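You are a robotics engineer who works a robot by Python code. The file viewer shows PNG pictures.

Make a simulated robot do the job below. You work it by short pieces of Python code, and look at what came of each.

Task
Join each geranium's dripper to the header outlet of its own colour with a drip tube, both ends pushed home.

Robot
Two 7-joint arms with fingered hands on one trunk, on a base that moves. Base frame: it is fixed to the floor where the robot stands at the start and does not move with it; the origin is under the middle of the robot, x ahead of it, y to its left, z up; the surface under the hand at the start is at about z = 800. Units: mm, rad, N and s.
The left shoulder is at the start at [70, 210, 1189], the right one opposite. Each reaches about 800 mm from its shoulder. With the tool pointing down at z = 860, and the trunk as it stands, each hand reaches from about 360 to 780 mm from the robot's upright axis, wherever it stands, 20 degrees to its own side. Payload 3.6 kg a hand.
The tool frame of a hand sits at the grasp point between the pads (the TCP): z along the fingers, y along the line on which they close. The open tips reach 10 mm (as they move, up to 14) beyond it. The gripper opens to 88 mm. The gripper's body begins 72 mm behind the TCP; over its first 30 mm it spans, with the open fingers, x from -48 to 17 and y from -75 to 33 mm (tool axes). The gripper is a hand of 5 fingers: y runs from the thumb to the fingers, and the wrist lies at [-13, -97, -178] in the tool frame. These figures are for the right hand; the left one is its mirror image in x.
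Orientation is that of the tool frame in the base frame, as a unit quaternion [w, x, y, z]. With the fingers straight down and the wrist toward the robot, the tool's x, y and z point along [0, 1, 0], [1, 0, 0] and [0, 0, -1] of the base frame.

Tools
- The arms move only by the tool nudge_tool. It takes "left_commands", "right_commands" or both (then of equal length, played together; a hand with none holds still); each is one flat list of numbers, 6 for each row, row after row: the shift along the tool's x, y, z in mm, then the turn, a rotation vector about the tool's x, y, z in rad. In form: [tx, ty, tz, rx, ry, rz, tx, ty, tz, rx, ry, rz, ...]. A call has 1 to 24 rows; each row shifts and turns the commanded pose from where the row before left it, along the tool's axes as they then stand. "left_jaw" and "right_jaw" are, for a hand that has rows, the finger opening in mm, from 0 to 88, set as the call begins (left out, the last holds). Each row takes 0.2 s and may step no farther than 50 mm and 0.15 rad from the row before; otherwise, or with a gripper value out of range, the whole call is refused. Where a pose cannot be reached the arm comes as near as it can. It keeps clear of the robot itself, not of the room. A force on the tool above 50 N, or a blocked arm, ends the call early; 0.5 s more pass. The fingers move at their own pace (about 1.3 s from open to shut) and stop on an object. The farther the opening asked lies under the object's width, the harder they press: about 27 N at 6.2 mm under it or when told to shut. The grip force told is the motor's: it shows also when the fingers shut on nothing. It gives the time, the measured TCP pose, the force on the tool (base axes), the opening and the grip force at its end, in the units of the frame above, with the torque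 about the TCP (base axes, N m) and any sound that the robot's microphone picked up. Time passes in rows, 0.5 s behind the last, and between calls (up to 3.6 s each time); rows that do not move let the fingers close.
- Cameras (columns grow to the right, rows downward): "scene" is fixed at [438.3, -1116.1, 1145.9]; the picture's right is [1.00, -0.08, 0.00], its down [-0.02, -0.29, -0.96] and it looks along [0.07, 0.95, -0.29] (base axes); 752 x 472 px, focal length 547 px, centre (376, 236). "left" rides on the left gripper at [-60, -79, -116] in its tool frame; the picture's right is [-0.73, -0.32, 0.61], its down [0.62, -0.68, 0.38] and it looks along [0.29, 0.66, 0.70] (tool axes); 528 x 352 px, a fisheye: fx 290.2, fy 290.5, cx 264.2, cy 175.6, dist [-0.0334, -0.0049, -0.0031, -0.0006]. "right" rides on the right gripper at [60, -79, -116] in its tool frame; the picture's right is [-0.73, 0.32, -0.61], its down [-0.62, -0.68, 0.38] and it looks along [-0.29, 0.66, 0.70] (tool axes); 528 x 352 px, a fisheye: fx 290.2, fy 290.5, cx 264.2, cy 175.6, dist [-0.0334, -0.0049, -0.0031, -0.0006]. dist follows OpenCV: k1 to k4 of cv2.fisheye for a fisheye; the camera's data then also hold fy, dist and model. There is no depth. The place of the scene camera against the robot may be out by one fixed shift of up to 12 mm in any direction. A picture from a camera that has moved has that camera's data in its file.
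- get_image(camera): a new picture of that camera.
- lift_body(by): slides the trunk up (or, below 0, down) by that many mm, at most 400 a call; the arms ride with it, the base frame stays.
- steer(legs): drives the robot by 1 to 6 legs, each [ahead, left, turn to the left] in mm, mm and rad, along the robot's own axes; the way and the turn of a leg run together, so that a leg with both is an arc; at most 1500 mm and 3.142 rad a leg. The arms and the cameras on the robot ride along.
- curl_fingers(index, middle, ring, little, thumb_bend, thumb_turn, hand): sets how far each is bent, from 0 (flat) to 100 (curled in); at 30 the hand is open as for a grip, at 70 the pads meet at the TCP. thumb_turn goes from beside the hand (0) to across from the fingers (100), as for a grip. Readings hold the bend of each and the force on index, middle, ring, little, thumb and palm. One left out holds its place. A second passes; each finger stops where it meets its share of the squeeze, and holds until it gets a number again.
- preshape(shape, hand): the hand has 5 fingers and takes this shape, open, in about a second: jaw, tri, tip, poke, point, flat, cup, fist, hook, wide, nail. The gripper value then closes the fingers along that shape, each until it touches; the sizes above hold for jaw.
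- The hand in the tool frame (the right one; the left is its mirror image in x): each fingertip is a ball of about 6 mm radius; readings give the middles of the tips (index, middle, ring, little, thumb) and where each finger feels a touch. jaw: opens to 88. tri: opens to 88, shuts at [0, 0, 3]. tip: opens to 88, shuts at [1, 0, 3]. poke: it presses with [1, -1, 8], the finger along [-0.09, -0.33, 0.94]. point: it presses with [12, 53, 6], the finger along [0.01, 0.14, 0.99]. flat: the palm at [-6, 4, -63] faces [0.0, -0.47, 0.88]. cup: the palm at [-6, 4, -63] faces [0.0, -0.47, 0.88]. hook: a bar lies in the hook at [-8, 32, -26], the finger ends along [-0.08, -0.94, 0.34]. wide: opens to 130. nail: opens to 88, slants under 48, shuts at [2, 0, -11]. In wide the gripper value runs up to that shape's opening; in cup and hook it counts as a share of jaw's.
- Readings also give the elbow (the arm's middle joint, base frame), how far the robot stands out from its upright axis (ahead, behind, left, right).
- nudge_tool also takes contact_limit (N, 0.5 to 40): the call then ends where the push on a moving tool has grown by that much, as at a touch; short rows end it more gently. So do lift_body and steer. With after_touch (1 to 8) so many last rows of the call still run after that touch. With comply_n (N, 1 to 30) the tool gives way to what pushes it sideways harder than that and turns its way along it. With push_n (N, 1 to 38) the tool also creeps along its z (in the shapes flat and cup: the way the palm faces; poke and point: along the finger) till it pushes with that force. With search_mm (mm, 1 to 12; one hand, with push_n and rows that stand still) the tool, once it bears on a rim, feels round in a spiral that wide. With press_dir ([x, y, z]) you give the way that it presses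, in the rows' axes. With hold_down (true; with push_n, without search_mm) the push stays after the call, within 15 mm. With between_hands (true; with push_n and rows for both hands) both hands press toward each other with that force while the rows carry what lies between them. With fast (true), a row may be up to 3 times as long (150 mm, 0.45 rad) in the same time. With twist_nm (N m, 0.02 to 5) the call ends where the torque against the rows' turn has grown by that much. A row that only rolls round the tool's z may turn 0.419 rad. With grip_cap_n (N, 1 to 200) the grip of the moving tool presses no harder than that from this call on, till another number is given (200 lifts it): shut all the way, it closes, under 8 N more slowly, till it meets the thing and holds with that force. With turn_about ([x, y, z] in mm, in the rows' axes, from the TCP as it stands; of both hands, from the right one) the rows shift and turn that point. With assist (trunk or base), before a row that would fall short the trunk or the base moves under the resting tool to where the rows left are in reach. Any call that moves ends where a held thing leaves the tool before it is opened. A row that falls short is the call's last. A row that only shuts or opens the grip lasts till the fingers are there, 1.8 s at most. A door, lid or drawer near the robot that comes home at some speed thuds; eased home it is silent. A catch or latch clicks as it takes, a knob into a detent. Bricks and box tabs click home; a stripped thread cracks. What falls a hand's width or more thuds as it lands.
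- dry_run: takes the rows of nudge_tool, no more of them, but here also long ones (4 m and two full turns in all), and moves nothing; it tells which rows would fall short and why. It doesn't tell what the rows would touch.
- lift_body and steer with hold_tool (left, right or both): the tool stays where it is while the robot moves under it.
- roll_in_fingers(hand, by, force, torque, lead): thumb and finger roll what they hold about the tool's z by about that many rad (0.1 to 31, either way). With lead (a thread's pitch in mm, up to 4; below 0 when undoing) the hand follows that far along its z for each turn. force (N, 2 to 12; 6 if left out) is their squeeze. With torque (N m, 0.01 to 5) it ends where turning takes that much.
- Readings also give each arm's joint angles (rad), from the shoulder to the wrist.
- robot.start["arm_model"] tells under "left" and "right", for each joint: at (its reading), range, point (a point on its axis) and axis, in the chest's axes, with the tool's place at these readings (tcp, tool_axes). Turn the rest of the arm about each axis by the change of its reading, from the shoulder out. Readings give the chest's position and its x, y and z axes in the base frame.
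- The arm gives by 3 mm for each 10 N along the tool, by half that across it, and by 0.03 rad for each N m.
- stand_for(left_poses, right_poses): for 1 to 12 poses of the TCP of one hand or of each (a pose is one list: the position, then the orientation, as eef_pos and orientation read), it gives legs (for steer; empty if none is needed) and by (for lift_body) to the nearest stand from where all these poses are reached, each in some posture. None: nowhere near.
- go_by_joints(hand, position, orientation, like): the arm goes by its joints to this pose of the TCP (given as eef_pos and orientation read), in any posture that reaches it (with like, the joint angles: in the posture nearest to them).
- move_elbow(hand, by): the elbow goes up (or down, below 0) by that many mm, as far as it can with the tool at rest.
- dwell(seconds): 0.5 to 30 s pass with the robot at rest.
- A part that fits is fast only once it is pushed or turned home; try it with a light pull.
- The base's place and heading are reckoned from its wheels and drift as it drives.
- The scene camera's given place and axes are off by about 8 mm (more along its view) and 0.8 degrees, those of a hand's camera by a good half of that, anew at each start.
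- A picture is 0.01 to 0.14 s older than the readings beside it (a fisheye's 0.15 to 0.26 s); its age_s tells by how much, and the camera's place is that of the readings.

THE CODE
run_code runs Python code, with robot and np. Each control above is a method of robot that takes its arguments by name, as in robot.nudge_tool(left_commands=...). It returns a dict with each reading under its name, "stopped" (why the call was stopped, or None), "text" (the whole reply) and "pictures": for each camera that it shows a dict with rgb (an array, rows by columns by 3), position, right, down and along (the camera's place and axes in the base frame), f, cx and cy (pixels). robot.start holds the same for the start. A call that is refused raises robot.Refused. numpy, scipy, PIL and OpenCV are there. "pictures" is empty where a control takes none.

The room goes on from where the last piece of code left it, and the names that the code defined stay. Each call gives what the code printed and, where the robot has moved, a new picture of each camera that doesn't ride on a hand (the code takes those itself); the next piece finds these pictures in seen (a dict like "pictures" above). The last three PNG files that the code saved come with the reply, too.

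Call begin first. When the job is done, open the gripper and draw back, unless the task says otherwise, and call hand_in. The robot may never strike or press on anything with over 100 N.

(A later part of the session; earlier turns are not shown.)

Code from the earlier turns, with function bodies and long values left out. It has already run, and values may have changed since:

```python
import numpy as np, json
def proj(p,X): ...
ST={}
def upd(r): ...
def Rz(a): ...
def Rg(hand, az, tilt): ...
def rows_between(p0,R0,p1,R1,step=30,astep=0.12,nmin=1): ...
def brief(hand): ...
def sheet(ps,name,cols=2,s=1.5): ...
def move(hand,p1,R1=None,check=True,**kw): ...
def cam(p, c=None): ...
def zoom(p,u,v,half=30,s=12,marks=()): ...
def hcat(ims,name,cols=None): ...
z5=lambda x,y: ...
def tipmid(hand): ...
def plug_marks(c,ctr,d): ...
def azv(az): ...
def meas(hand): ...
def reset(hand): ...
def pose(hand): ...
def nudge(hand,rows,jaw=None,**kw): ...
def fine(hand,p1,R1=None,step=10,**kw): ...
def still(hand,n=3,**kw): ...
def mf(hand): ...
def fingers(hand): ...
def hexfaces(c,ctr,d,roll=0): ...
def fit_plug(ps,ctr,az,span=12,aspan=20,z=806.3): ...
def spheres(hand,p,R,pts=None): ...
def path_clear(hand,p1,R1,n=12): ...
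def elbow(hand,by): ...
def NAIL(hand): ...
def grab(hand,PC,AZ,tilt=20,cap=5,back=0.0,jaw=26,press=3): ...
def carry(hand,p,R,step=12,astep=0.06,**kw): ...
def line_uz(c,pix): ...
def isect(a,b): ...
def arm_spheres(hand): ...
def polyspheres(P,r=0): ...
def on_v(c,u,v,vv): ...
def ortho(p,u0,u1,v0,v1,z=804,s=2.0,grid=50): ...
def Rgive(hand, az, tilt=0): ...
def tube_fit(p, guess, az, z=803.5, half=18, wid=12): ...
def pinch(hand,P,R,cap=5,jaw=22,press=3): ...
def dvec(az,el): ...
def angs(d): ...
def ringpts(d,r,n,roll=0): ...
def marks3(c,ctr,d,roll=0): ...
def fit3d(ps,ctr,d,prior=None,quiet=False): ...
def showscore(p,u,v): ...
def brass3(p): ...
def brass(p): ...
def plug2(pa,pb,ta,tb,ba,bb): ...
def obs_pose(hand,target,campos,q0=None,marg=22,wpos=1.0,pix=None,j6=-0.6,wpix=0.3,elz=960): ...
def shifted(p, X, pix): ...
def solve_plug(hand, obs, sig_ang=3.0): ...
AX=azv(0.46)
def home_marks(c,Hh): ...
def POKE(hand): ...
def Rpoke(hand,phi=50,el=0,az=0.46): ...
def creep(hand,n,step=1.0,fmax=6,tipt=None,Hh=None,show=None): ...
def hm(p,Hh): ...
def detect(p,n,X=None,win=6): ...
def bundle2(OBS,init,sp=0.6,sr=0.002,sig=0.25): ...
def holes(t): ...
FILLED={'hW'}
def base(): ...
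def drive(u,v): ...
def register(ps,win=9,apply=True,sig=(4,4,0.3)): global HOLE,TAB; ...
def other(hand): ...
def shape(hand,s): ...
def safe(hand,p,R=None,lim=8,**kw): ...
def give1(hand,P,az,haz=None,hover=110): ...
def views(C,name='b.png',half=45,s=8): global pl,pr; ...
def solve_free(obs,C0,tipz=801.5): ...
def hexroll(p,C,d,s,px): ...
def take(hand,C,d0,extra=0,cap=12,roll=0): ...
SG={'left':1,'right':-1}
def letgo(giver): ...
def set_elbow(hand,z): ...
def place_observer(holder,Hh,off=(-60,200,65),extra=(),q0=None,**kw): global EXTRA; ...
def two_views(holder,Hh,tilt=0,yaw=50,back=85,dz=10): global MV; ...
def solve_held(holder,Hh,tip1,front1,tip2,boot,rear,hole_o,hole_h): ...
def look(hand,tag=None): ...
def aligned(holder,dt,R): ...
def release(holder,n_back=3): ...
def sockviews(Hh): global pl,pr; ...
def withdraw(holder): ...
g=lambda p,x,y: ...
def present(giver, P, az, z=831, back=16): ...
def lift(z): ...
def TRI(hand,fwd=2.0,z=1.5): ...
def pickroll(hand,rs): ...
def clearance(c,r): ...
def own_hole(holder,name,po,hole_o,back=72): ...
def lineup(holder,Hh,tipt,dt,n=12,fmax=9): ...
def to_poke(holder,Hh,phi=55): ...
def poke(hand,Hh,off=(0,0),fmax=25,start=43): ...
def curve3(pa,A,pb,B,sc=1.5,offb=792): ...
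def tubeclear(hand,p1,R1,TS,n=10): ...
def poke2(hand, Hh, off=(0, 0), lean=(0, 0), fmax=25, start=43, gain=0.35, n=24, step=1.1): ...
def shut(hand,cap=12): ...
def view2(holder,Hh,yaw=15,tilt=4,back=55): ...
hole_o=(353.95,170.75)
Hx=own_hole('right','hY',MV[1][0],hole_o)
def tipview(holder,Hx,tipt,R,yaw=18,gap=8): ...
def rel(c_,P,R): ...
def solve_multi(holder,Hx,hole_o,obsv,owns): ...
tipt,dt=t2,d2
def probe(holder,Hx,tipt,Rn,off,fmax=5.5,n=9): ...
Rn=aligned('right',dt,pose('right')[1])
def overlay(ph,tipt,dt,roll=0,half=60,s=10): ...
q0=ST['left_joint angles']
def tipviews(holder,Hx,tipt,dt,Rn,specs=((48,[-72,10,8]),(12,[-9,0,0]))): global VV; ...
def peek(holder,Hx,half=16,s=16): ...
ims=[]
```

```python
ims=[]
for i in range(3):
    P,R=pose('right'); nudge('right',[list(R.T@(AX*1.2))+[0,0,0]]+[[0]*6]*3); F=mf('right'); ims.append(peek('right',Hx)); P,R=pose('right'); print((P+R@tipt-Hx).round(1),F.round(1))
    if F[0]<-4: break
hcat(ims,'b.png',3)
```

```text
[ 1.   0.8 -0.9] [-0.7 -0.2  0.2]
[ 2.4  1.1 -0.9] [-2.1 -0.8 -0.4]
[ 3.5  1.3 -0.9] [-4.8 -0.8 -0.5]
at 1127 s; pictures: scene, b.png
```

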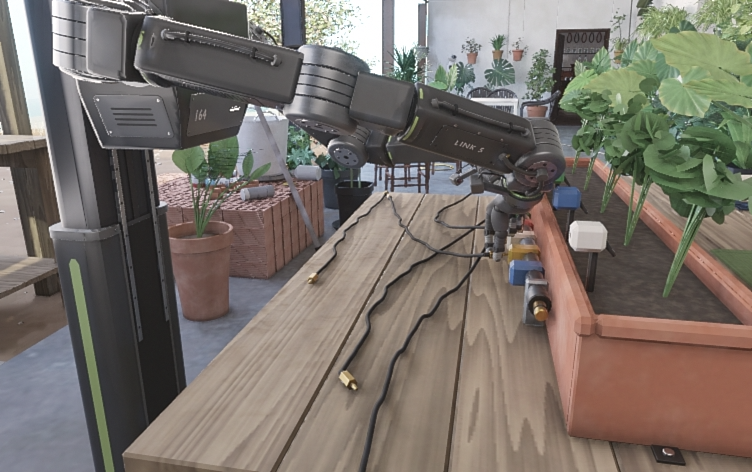

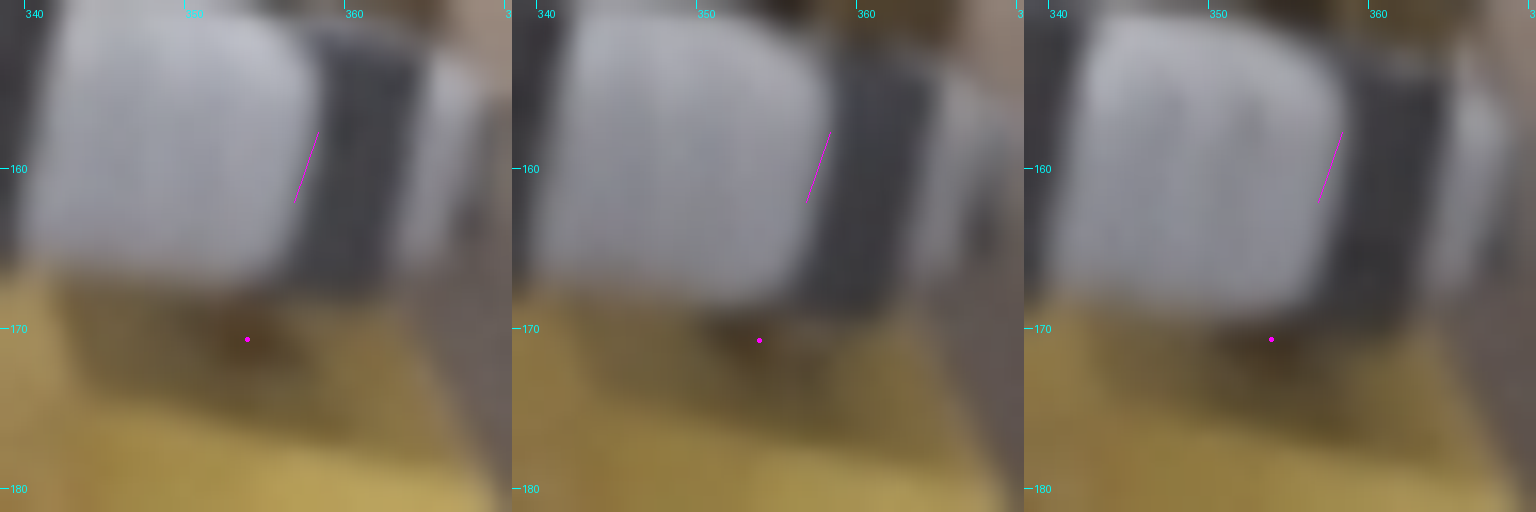

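```python
def stepw(hand,d,rot=None,about=None,n=3):
    P,R=pose(hand); d=np.array(d,float)
    if rot is None: rows=[list(R.T@d)+[0,0,0]]
    else:
        R1=rot@R; rows=rows_between(P,R,P+R@about+d-R1@about,R1,step=3,astep=0.03)
    nudge(hand,rows+[[0]*6]*n); return mf(hand)
ims=[]
for i in range(4):
    F=stepw('right',[0,-0.7,0],Rz(-3),tipt); P,R=pose('right'); print((P+R@tipt-Hx).round(1),F.round(1)); ims.append(peek('right',Hx,s=12))
hcat(ims,'b.png',4); fingers('right')
```

```text
[ 3.5  0.6 -1.2] [-6.2 -0.5  0.2]
[ 3.1 -0.3 -1.2] [-4.3 -0.4 -0.2]
[ 3.1 -1.1 -0.9] [-3.6 -0.9 -0.6]
[ 3.3 -1.8 -0.8] [-3.1 -0.5 -0. ]
  tips [6.6, 7.6, 4.1] [-1.4, -9.7, 3.3] ff [6.4, 6.5, 0.0, 0.0, 12.8, 0.0] open 3.0 grip 12.6
at 1132 s; pictures: scene, b.png
```

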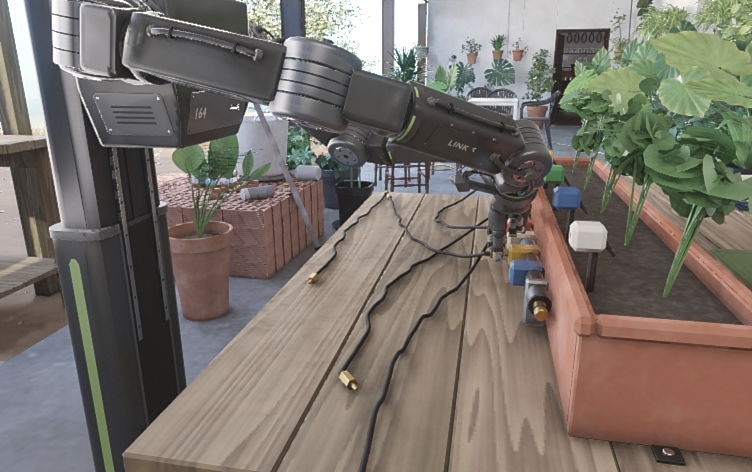

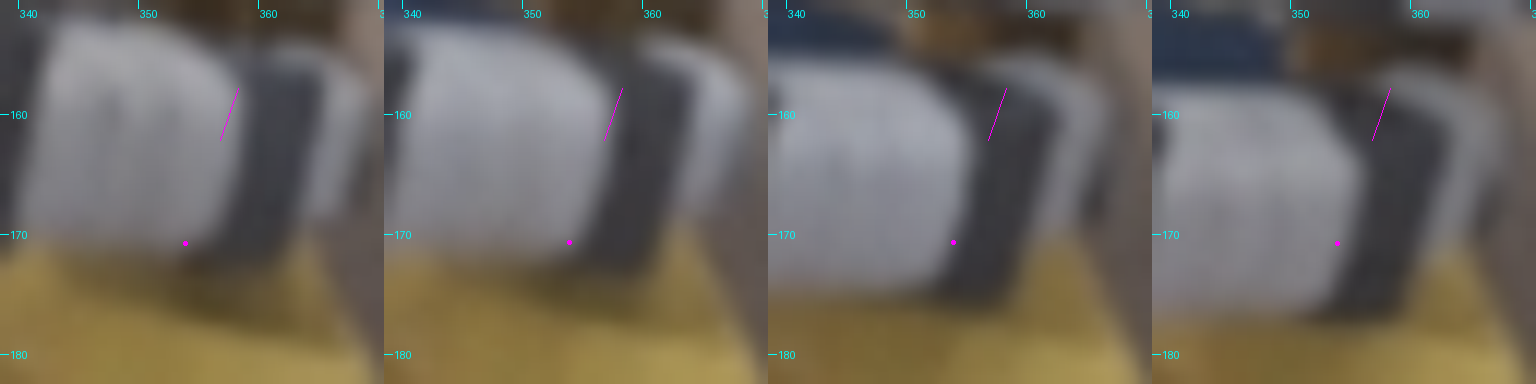

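```python
creep('right',5,1.2,7.5,tipt,Hx,show=[0,1,4]); sockviews(Hx)
```

```text
meas [ 3.7 -1.9 -0.5] F [-3.1 -0.5 -0.1] ff [ 6.5  6.2 12.9] tips [6.6, 7.6, 4.1] [-7.6, 9.1, 5.0] [-0.5, -9.9, 3.5] 
meas [ 5.3 -1.8 -0.8] F [-4.6 -0.8  0. ] ff [ 6.8  5.9 12.8] tips [6.6, 7.6, 4.1] [-7.6, 9.1, 5.0] [-0.5, -9.9, 3.5] 
meas [ 5.7 -0.8 -0.5] F [-5.6 -0.2 -0.4] ff [ 7.1  5.9 12.9] tips [6.6, 7.6, 4.1] [-7.6, 9.1, 5.0] [-0.5, -9.9, 3.5] 
meas [ 5.7 -0.8 -0.5] F [-5.2 -0.2 -0. ] ff [ 7.2  5.9 12.9] tips [6.6, 7.6, 4.1] [-7.6, 9.1, 5.0] [-0.5, -9.9, 3.5] 
meas [ 7.  -0.7 -1. ] F [-7.1  0.1 -0.1] ff [ 7.2  6.1 12.9] tips [6.6, 7.6, 4.1] [-7.6, 9.1, 5.0] [1.3, -9.9, 3.3]
at 1136 s; pictures: scene, a.png, b.png
```

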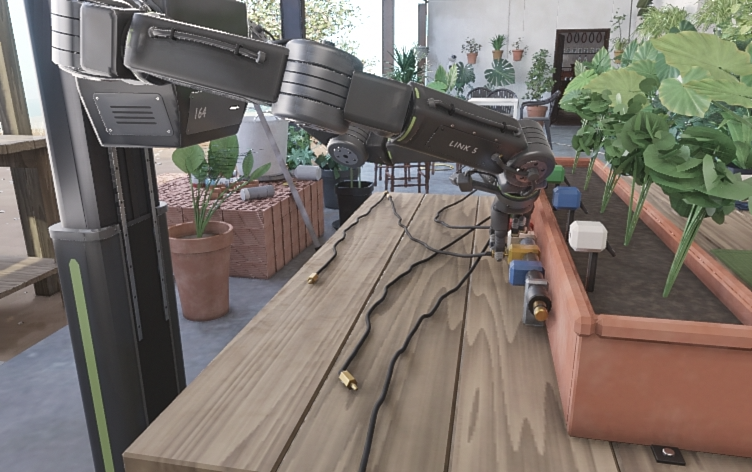

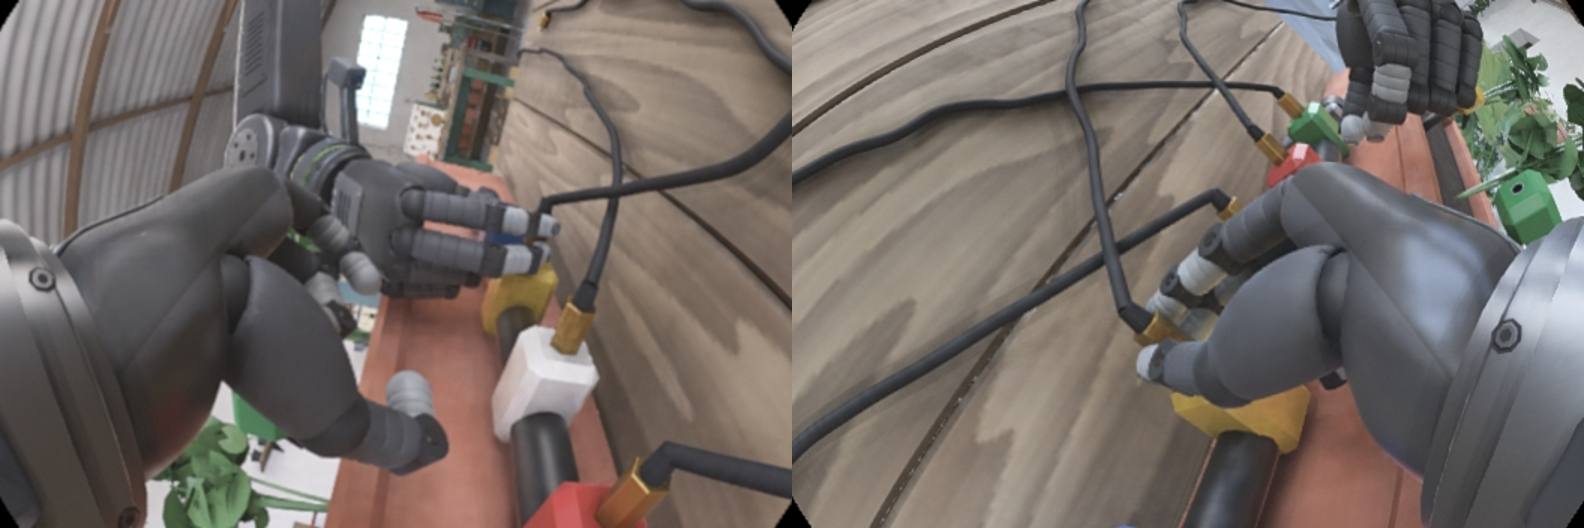

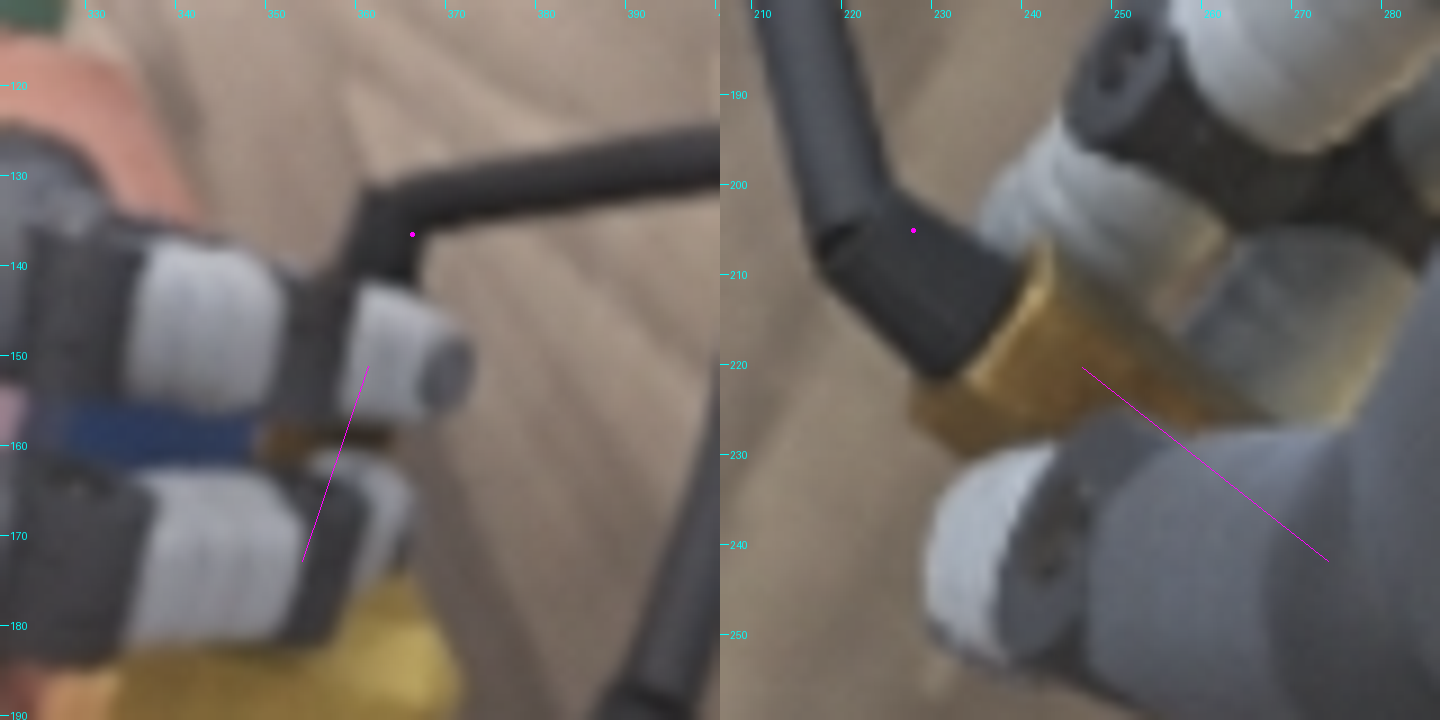

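```python
creep('right',4,1.2,10.3,tipt,Hx,show=[0,1,4]); release('right'); sockviews(Hx)
```

```text
meas [ 7.3 -2.5 -0.7] F [-8.4  0.1  0. ] ff [ 6.8  6.7 12.7] tips [7.6, 7.9, 4.3] [-7.6, 9.1, 5.0] [1.3, -9.9, 3.3] 
meas [10.  -0.6 -0.7] F [-10.    0.1  -0.2] ff [ 7.   6.4 12.8] tips [8.1, 8.3, 3.9] [-7.6, 9.1, 5.0] [1.3, -9.9, 3.3] 
meas [ 9.9 -0.8 -0.5] F [-11.6  -0.   -0. ] ff [ 6.7  7.  12.9] tips [8.1, 8.3, 3.9] [-7.6, 9.1, 5.0] [1.3, -9.9, 3.3] 
eased to [-5.86 -0.29  0.16]
at 1145 s; pictures: scene, a.png, b.png
```

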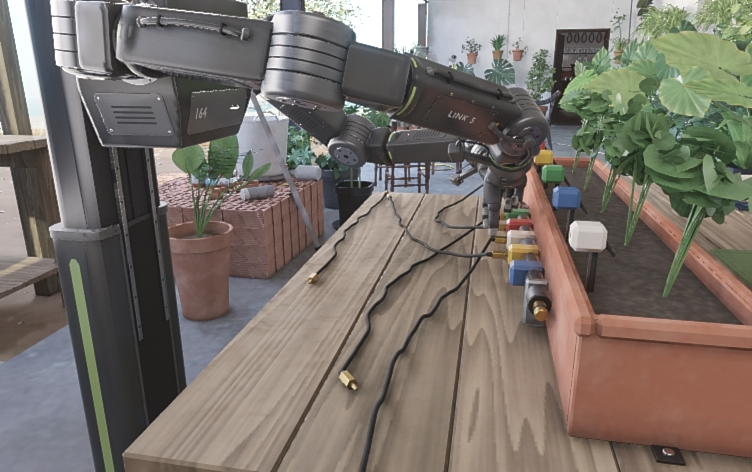

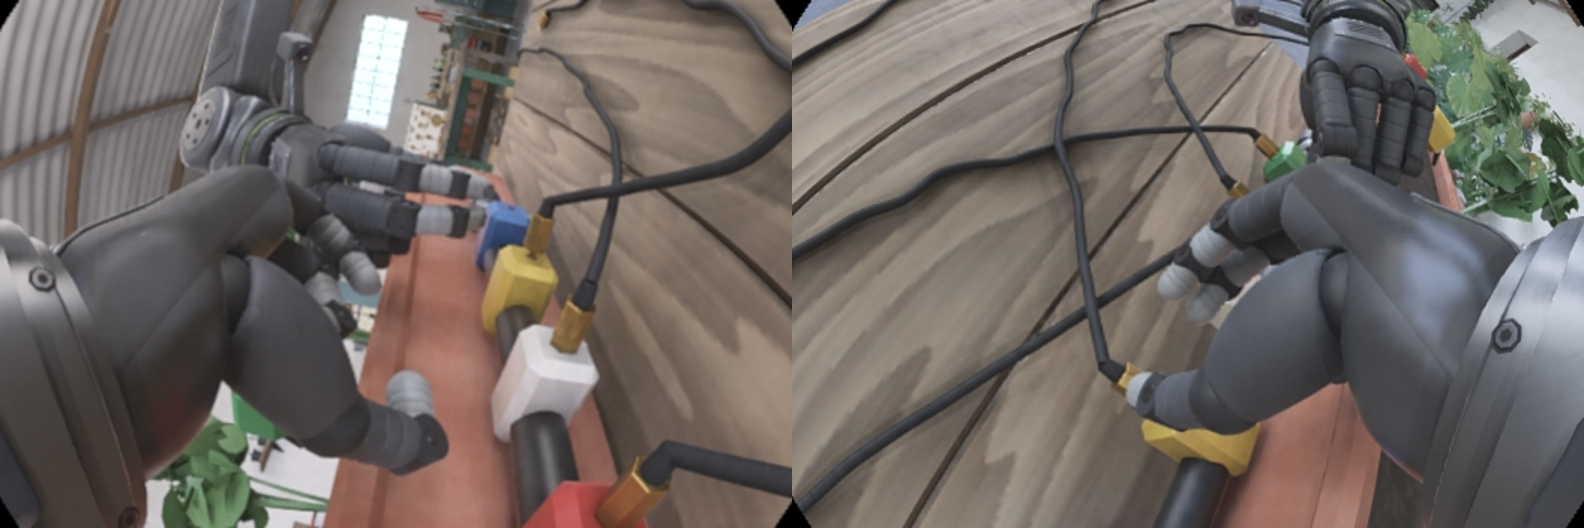

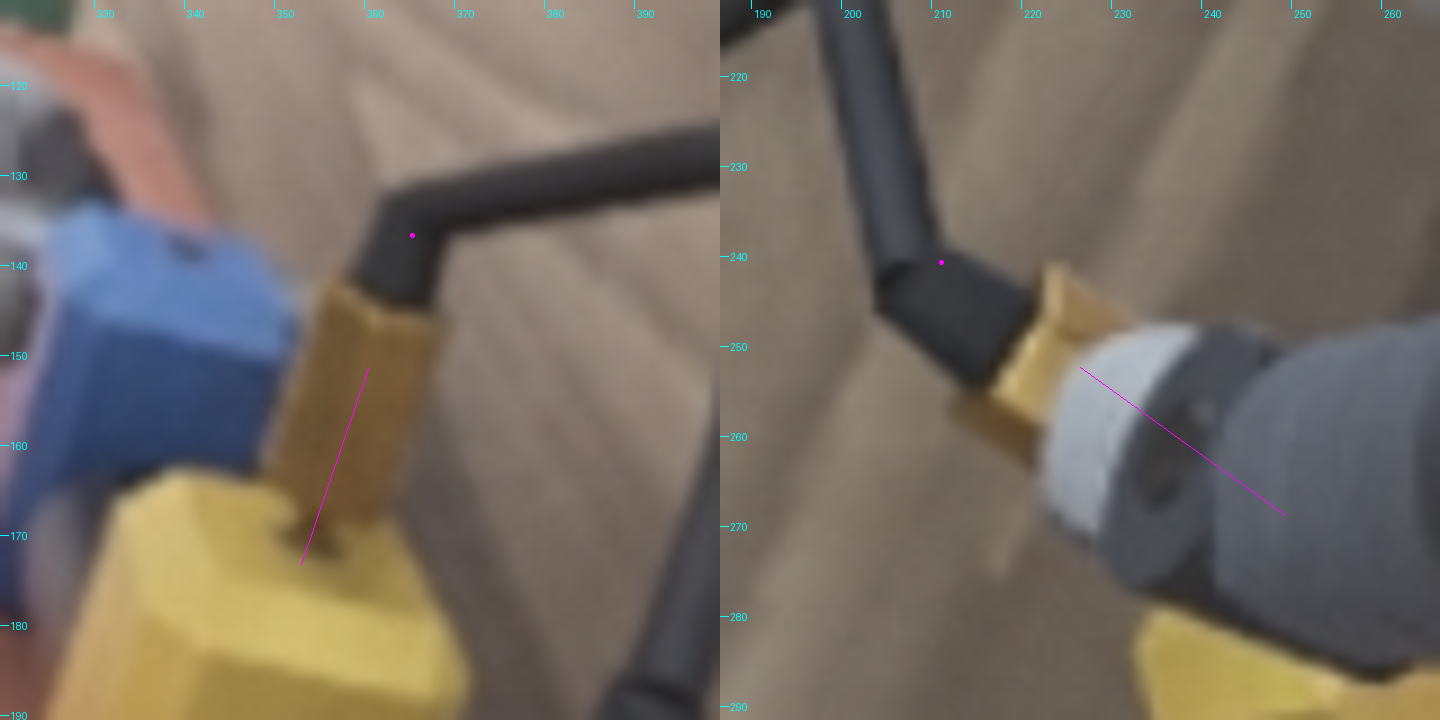

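```python
to_poke('right',Hx)
```

```text
right t 1151.6 p [676.1 -96.2 874.1] F [ 0.4 -0.5  0.3] open 0.1 grip 0.0 q [ 1.52  0.54 -2.05  1.86  0.56 -0.5  -0.77] stop None
   err 3.0 mm 0.6 deg
right t 1153.3 p [688.  -88.3 854.6] F [ 0.8 -1.2  0.2] open 0.1 grip 0.1 q [ 1.47  0.49 -2.05  1.77  0.53 -0.46 -0.78] stop None
at 1153 s; pictures: scene, a.png, b.png
```

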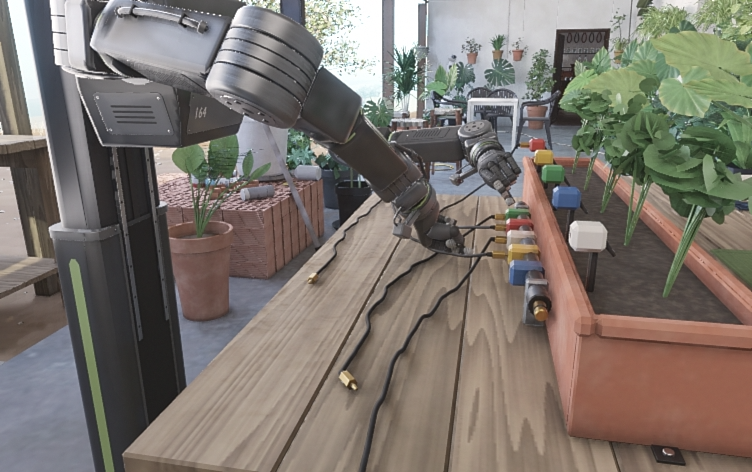

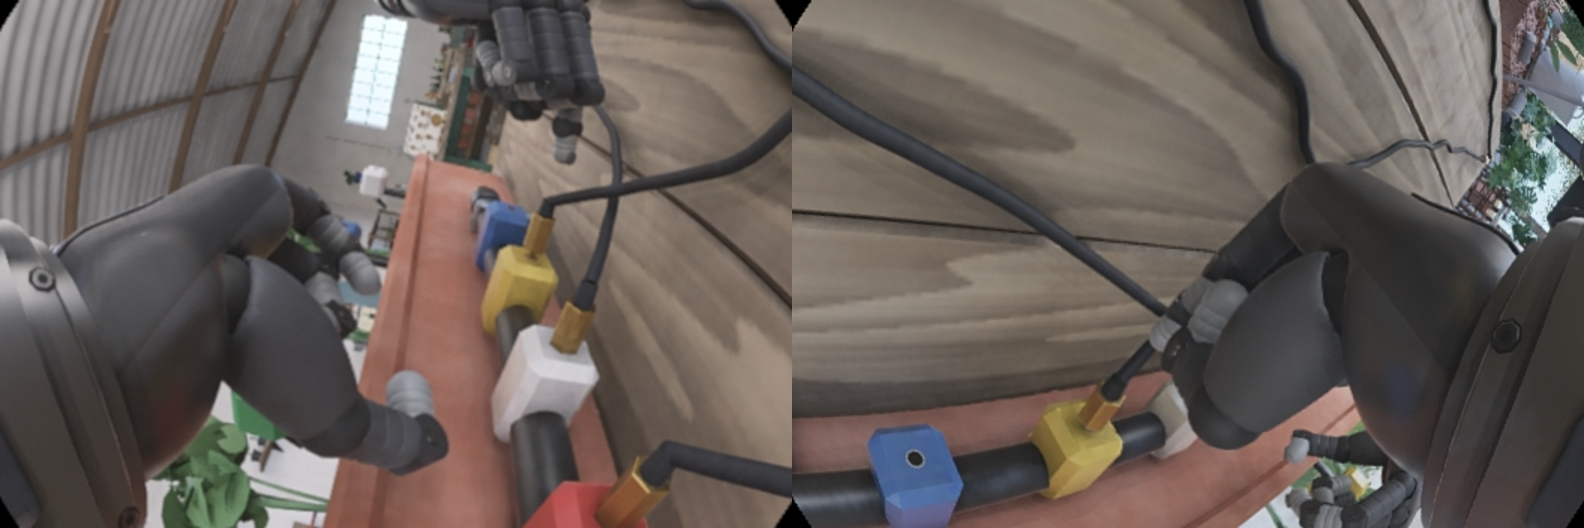

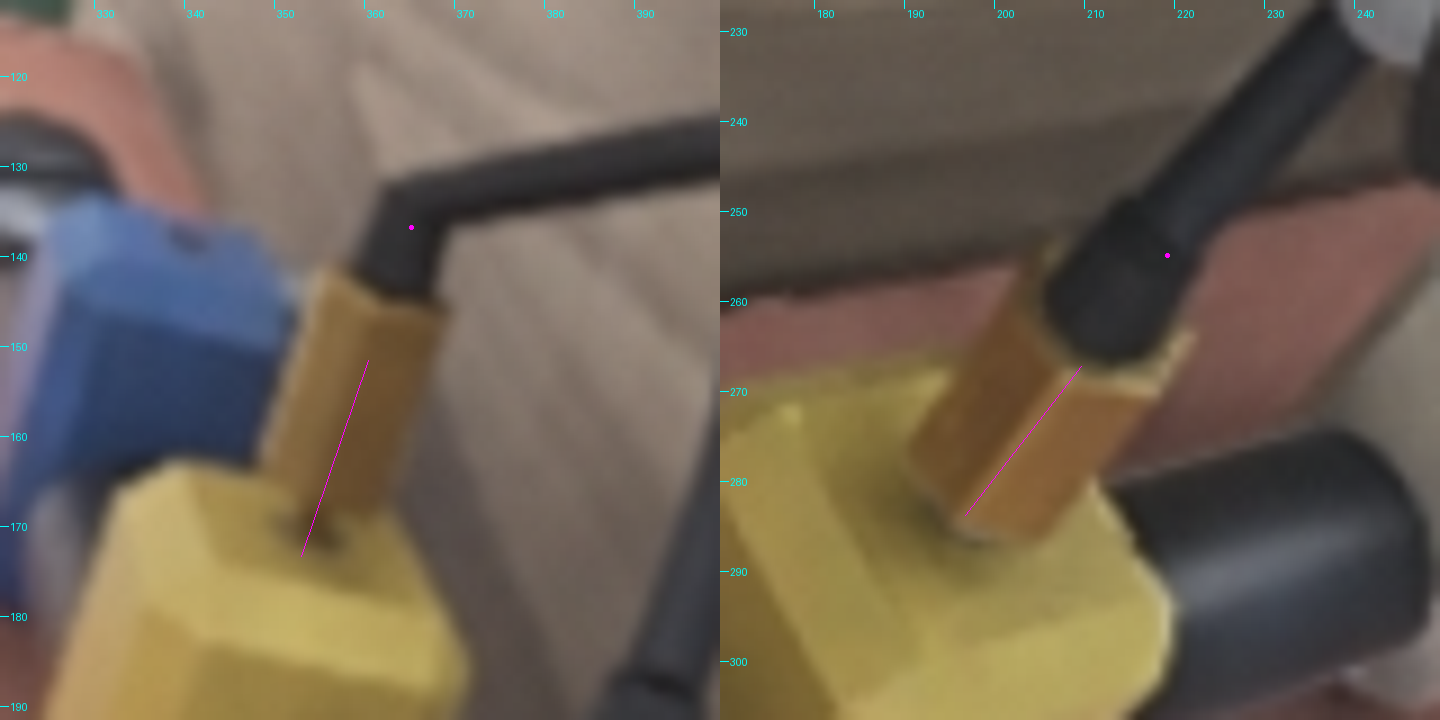

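```python
poke2('right',Hx,(0.8,-0.8),lean=(0,0),start=43,fmax=24,step=1.3,gain=0.25); sockviews(Hx)
```

```text
touch at [-35.5   2.3   0.5] True
ball [-39.2   0.6   0.1] F [-3.3  1.5 -0.5] side [0. 0.] 
ball [-38.9   0.9  -0.3] F [-4.8  0.6  0.1] side [ 0.4 -0.1] 
ball [-40.4   0.4  -0.3] F [-6.1  0.  -0. ] side [ 0.5 -0.1] 
ball [-40.6   0.1   0.3] F [-8.6  0.4  0.9] side [ 0.5 -0.1] 
ball [-37.7   1.9  -0.2] F [-9.5 -0.5  0.1] side [0.6 0.1] 
ball [-37.3   6.1  -1.5] F [-11.2  -0.3   0. ] side [0.5 0.1] 
ball [-39.    6.2  -0.2] F [-13.5   0.1  -0.2] side [0.4 0.1] 
ball [-38.6   6.   -0.1] F [-16.1   1.   -0.4] side [0.5 0.1] 
ball [-37.5   4.9  -1.1] F [-16.9   0.9  -0.6] side [ 0.7 -0. ] 
ball [-34.    4.8  -1.5] F [-13.2   0.8   0.1] side [ 0.9 -0.2] 
ball [-33.8   5.4  -0.7] F [-14.9  -0.3   0.6] side [ 1.1 -0.1] 
ball [-33.    5.   -0.2] F [-15.6  -1.    0.5] side [1. 0.] 
ball [-32.2   5.4  -0.7] F [-17.5  -0.1   0.8] side [0.8 0.2] 
ball [-30.1   5.6  -0.3] F [-19.1   1.    1. ] side [0.8 0.4] 
ball [-29.2   5.9  -0.4] F [-18.6   2.    0.6] side [1.  0.6] 
ball [-30.1   4.9  -0.2] F [-20.2   1.    0.1] side [1.5 0.8] 
ball [-29.5   6.4  -0.1] F [-20.9   0.8   0.3] side [1.8 0.8] 
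ball [-27.8   6.    0.3] F [-22.4   0.1   0.3] side [2.  0.9] 
ball [-27.4   5.7   0.6] F [-24.1   0.5   0.4] side [2. 1.]
at 1181 s; pictures: scene, a.png, b.png
```

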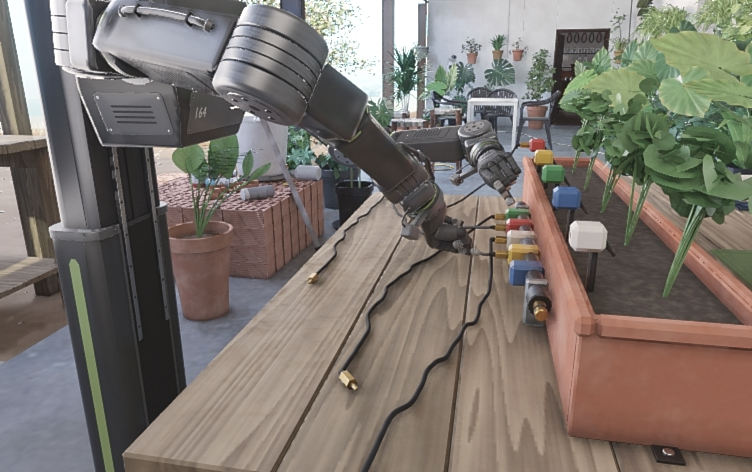

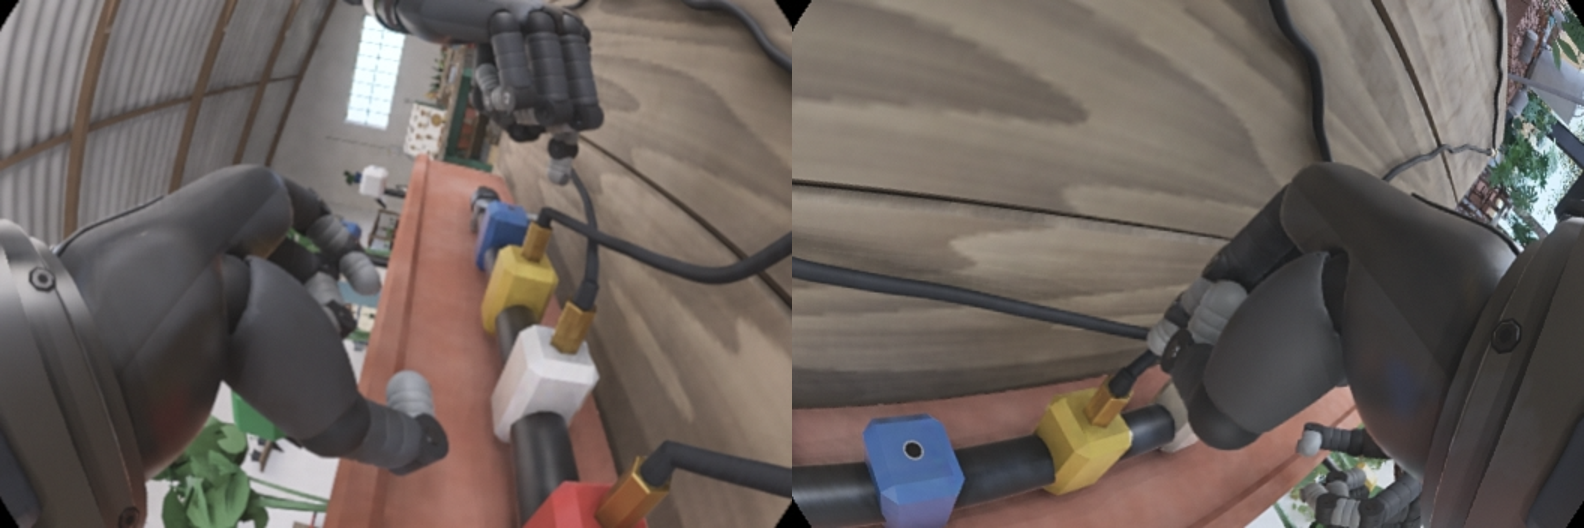

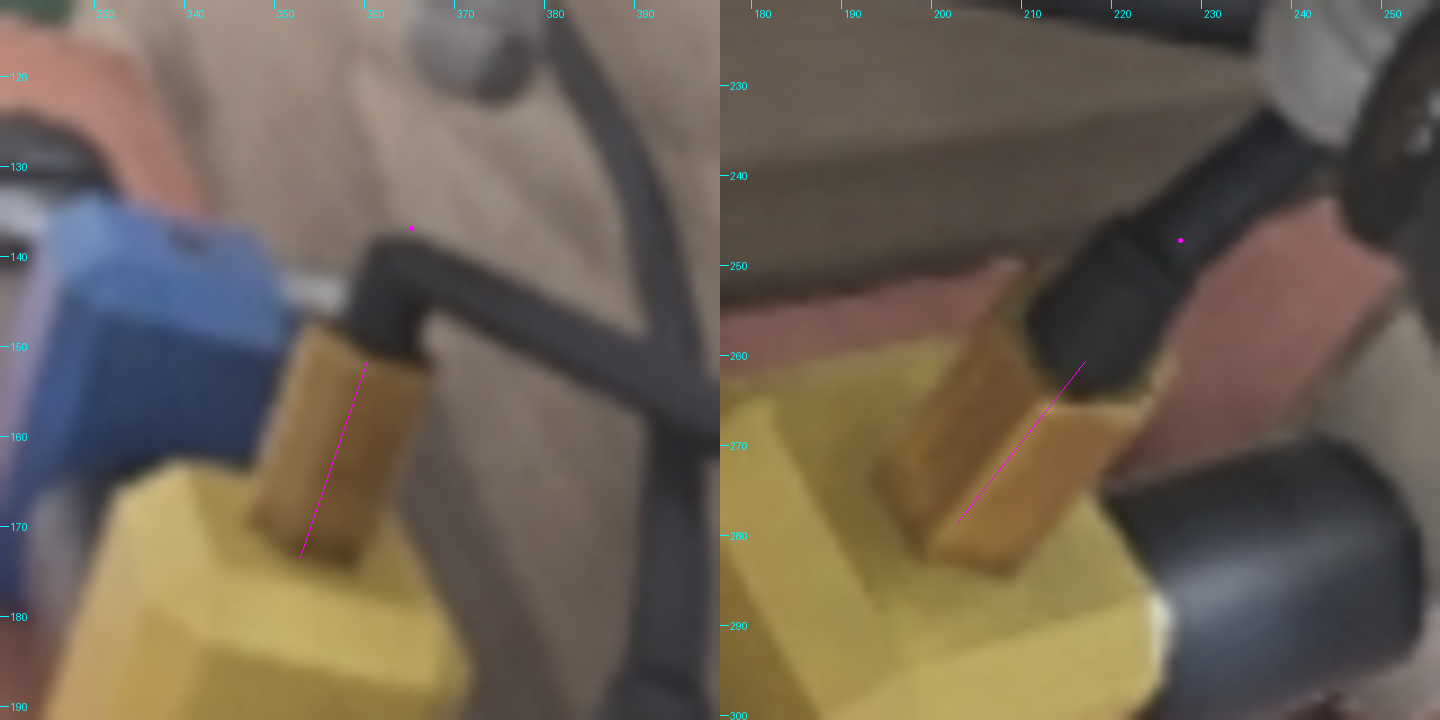

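```python
FILLED.add('hY')
withdraw('right')
drive(-40,-60)
shape('left','nail'); shape('right','tri')
b=base()[0]
move('left',[b[0]+480,b[1]+130,930],Rg('left',70,0),quiet=True); move('right',[b[0]+480,b[1]-220,930],Rg('right',-70,0),quiet=True); set_elbow('right',1030); still('left',3)
pl=look('left'); pr=look('right'); register([pl,pr]); sheet([pl,pr],'a.png',2,1.5)
hcat([ortho(pl,380,740,-250,200,s=1.6),ortho(pr,380,740,-350,100,s=1.6)],'b.png'); brief('left'); brief('right')
```

```text
left t 1191.0 p [ 615.8  172.7 1000.4] F [0.5 0.3 0.5] open 36.7 grip 0.0 q [ 0.71  1.19 -0.59  2.11  1.26 -1.22  0.23] stop None
right t 1191.0 p [ 615.3 -345.2 1000.6] F [-0.5  0.5  0.4] open 0.1 grip 0.1 q [ 1.65  1.33 -1.69  2.11  1.38 -0.9   0.32] stop None
base [-40.2 -58.4] 0.000 None
elbow [ 147. -517. 1035.] [ 0.56  1.   -0.61  2.16  0.87 -1.29  0.51] None
no holes seen
left t 1202.5 p [439.5  71.6 931.1] F [ 0.7 -0.5 -0.9] open 36.7 grip 0.2 q [ 1.03  0.92 -1.19  2.19  0.78 -1.27  0.88] stop None
right t 1202.5 p [ 441.3 -277.1  930.3] F [-0.3  0.3 -0.5] open 86.1 grip 0.1 q [ 0.56  1.   -0.61  2.17  0.87 -1.29  0.51] stop None
at 1202 s; pictures: scene, a.png, b.png
```

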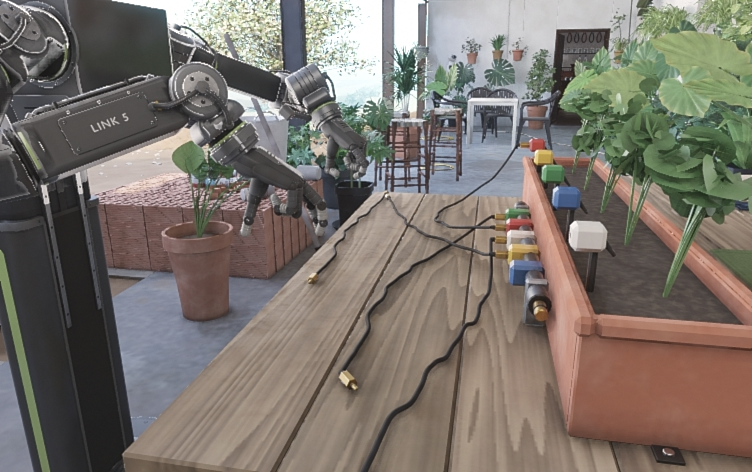

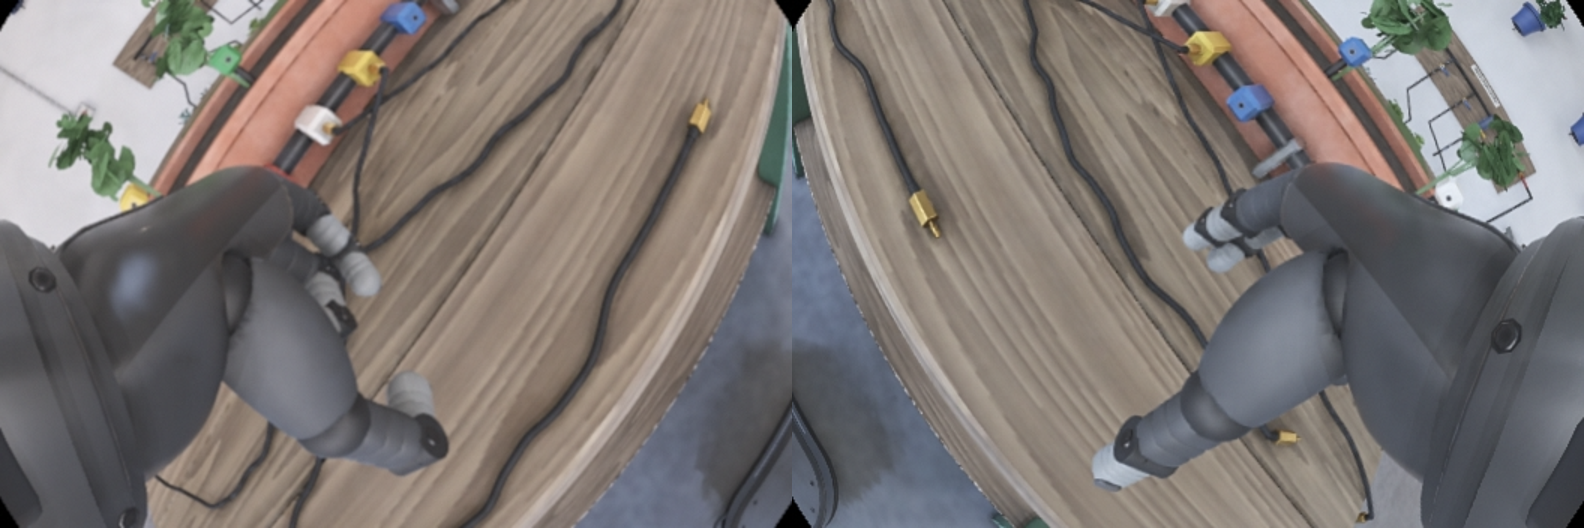

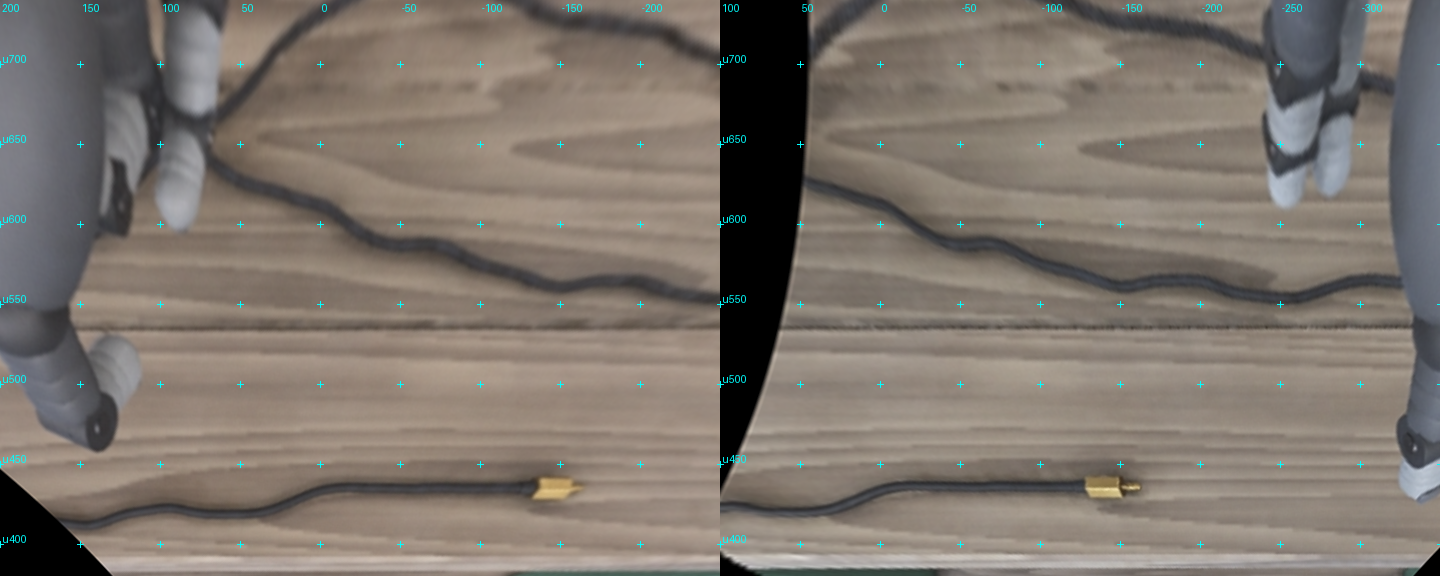

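```python
move('right',[450,-300,950],Rg('right',-80,0),quiet=True)
Q,a=give1('left',[436,-30],-90)
C=present('left',[456,-36],-90,z=837,back=26); brief('left'); brief('right'); print(C)
```

```text
tube [436.4 -40.  803.5] az -90.2 rms 0.06
touch [-0.1  0.  -2.6] True
shut [-0.1 -0.1 -2.8] None [ 0.19 -0.05  2.9 ]
  tips [-2.9, 4.1, -9.9] [-1.8, -9.7, -11.1] ff [2.7, 0.0, 0.1, 0.0, 0.1, 0.0] open 0.0 grip 5.3
   [[-5.8, 1.1, -4.7], None, None, None, None]
left t 1217.3 p [437.  -28.2 819.8] F [ 0.   0.3 -0.2] open 0.0 grip 4.5 q [ 1.49  0.39 -2.07  1.92  0.6  -1.23  1.91] stop None
  tips [-2.1, 5.0, -10.0] [-1.8, -9.7, -11.1] ff [0.1, 0.1, 0.0, 0.0, 0.0, 0.1] open 0.0 grip 5.0
right t 1223.8 p [ 456.2 -179.6  865.4] F [ 0.5 -0.5  0. ] open 25.6 grip 0.1 q [ 0.42  0.84 -0.72  2.02  0.75 -0.86  1.06] stop None
   err 2.3 mm 0.3 deg
left t 1226.8 p [455.9 -35.7 836.7] F [ 0.2 -0.  -0.7] open 0.0 grip 4.8 q [ 1.49  0.48 -2.02  1.92  0.57 -1.06  1.92] stop None
right t 1226.8 p [ 456.2 -179.6  865.4] F [0.2 0.6 0. ] open 26.8 grip 0.1 q [ 0.42  0.84 -0.72  2.02  0.75 -0.86  1.06] stop None
[ 456. -148.  815.]
at 1227 s; pictures: scene, a.png, b.png
```

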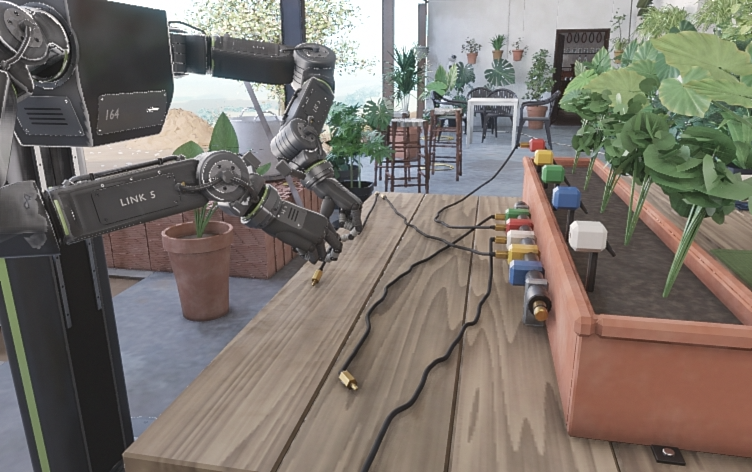

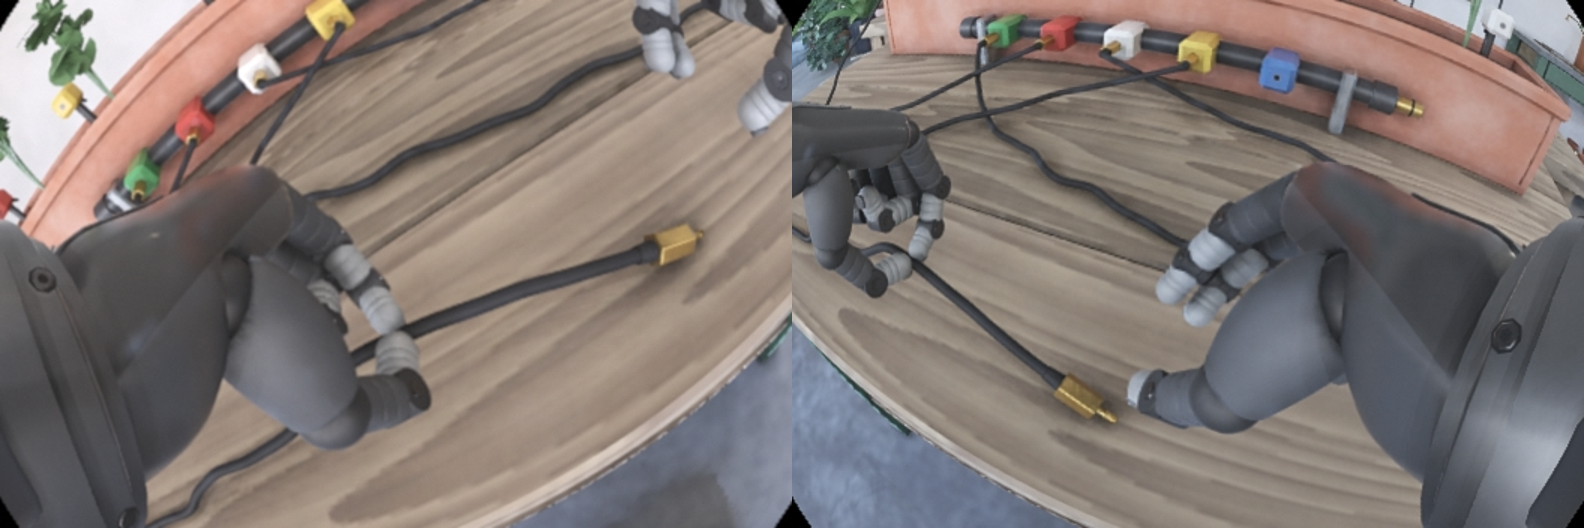

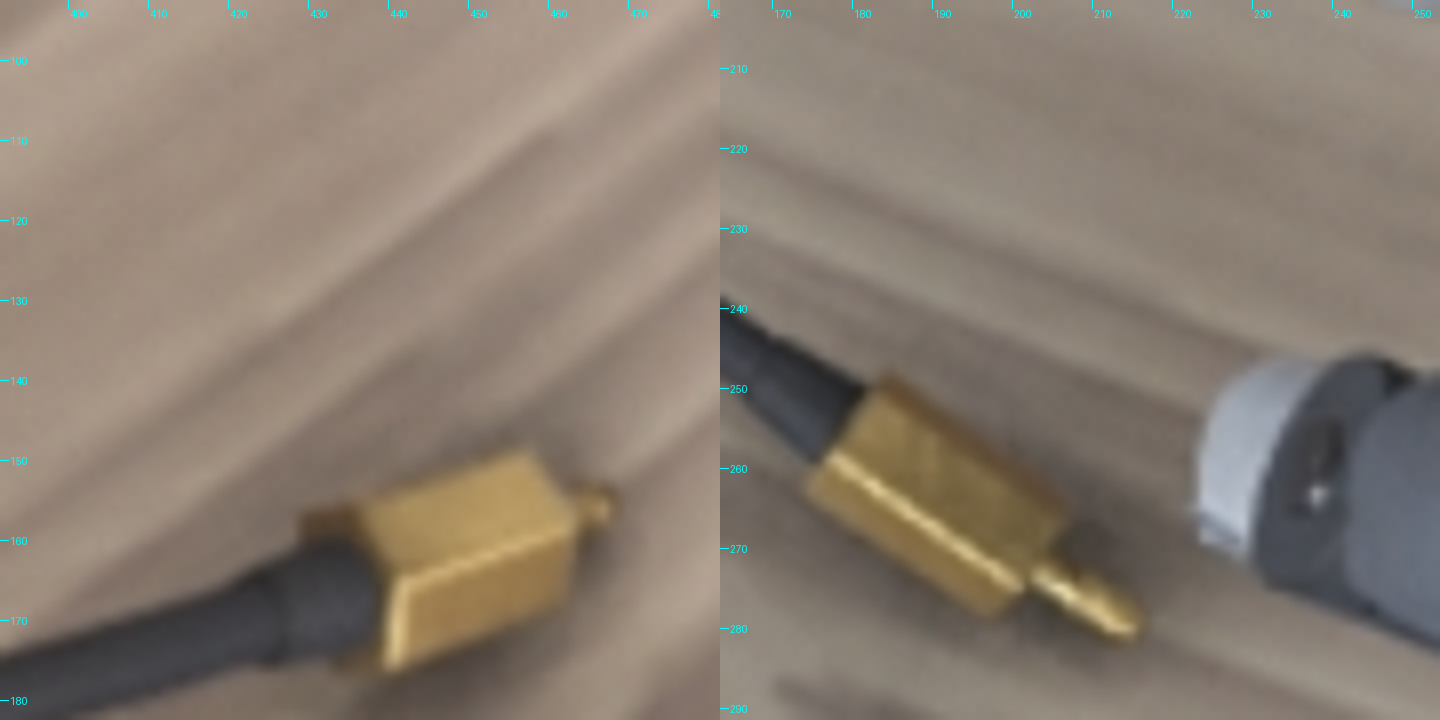

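```python
fine('left',pose('left')[0]+[0,0,7],step=3); fine('left',pose('left')[0]+[-3,10,0],step=3); upd(robot.dwell(seconds=3)); C=np.array([441,-134,814.]); views(C)
```

```text
at 1232 s; pictures: scene, a.png, b.png
```

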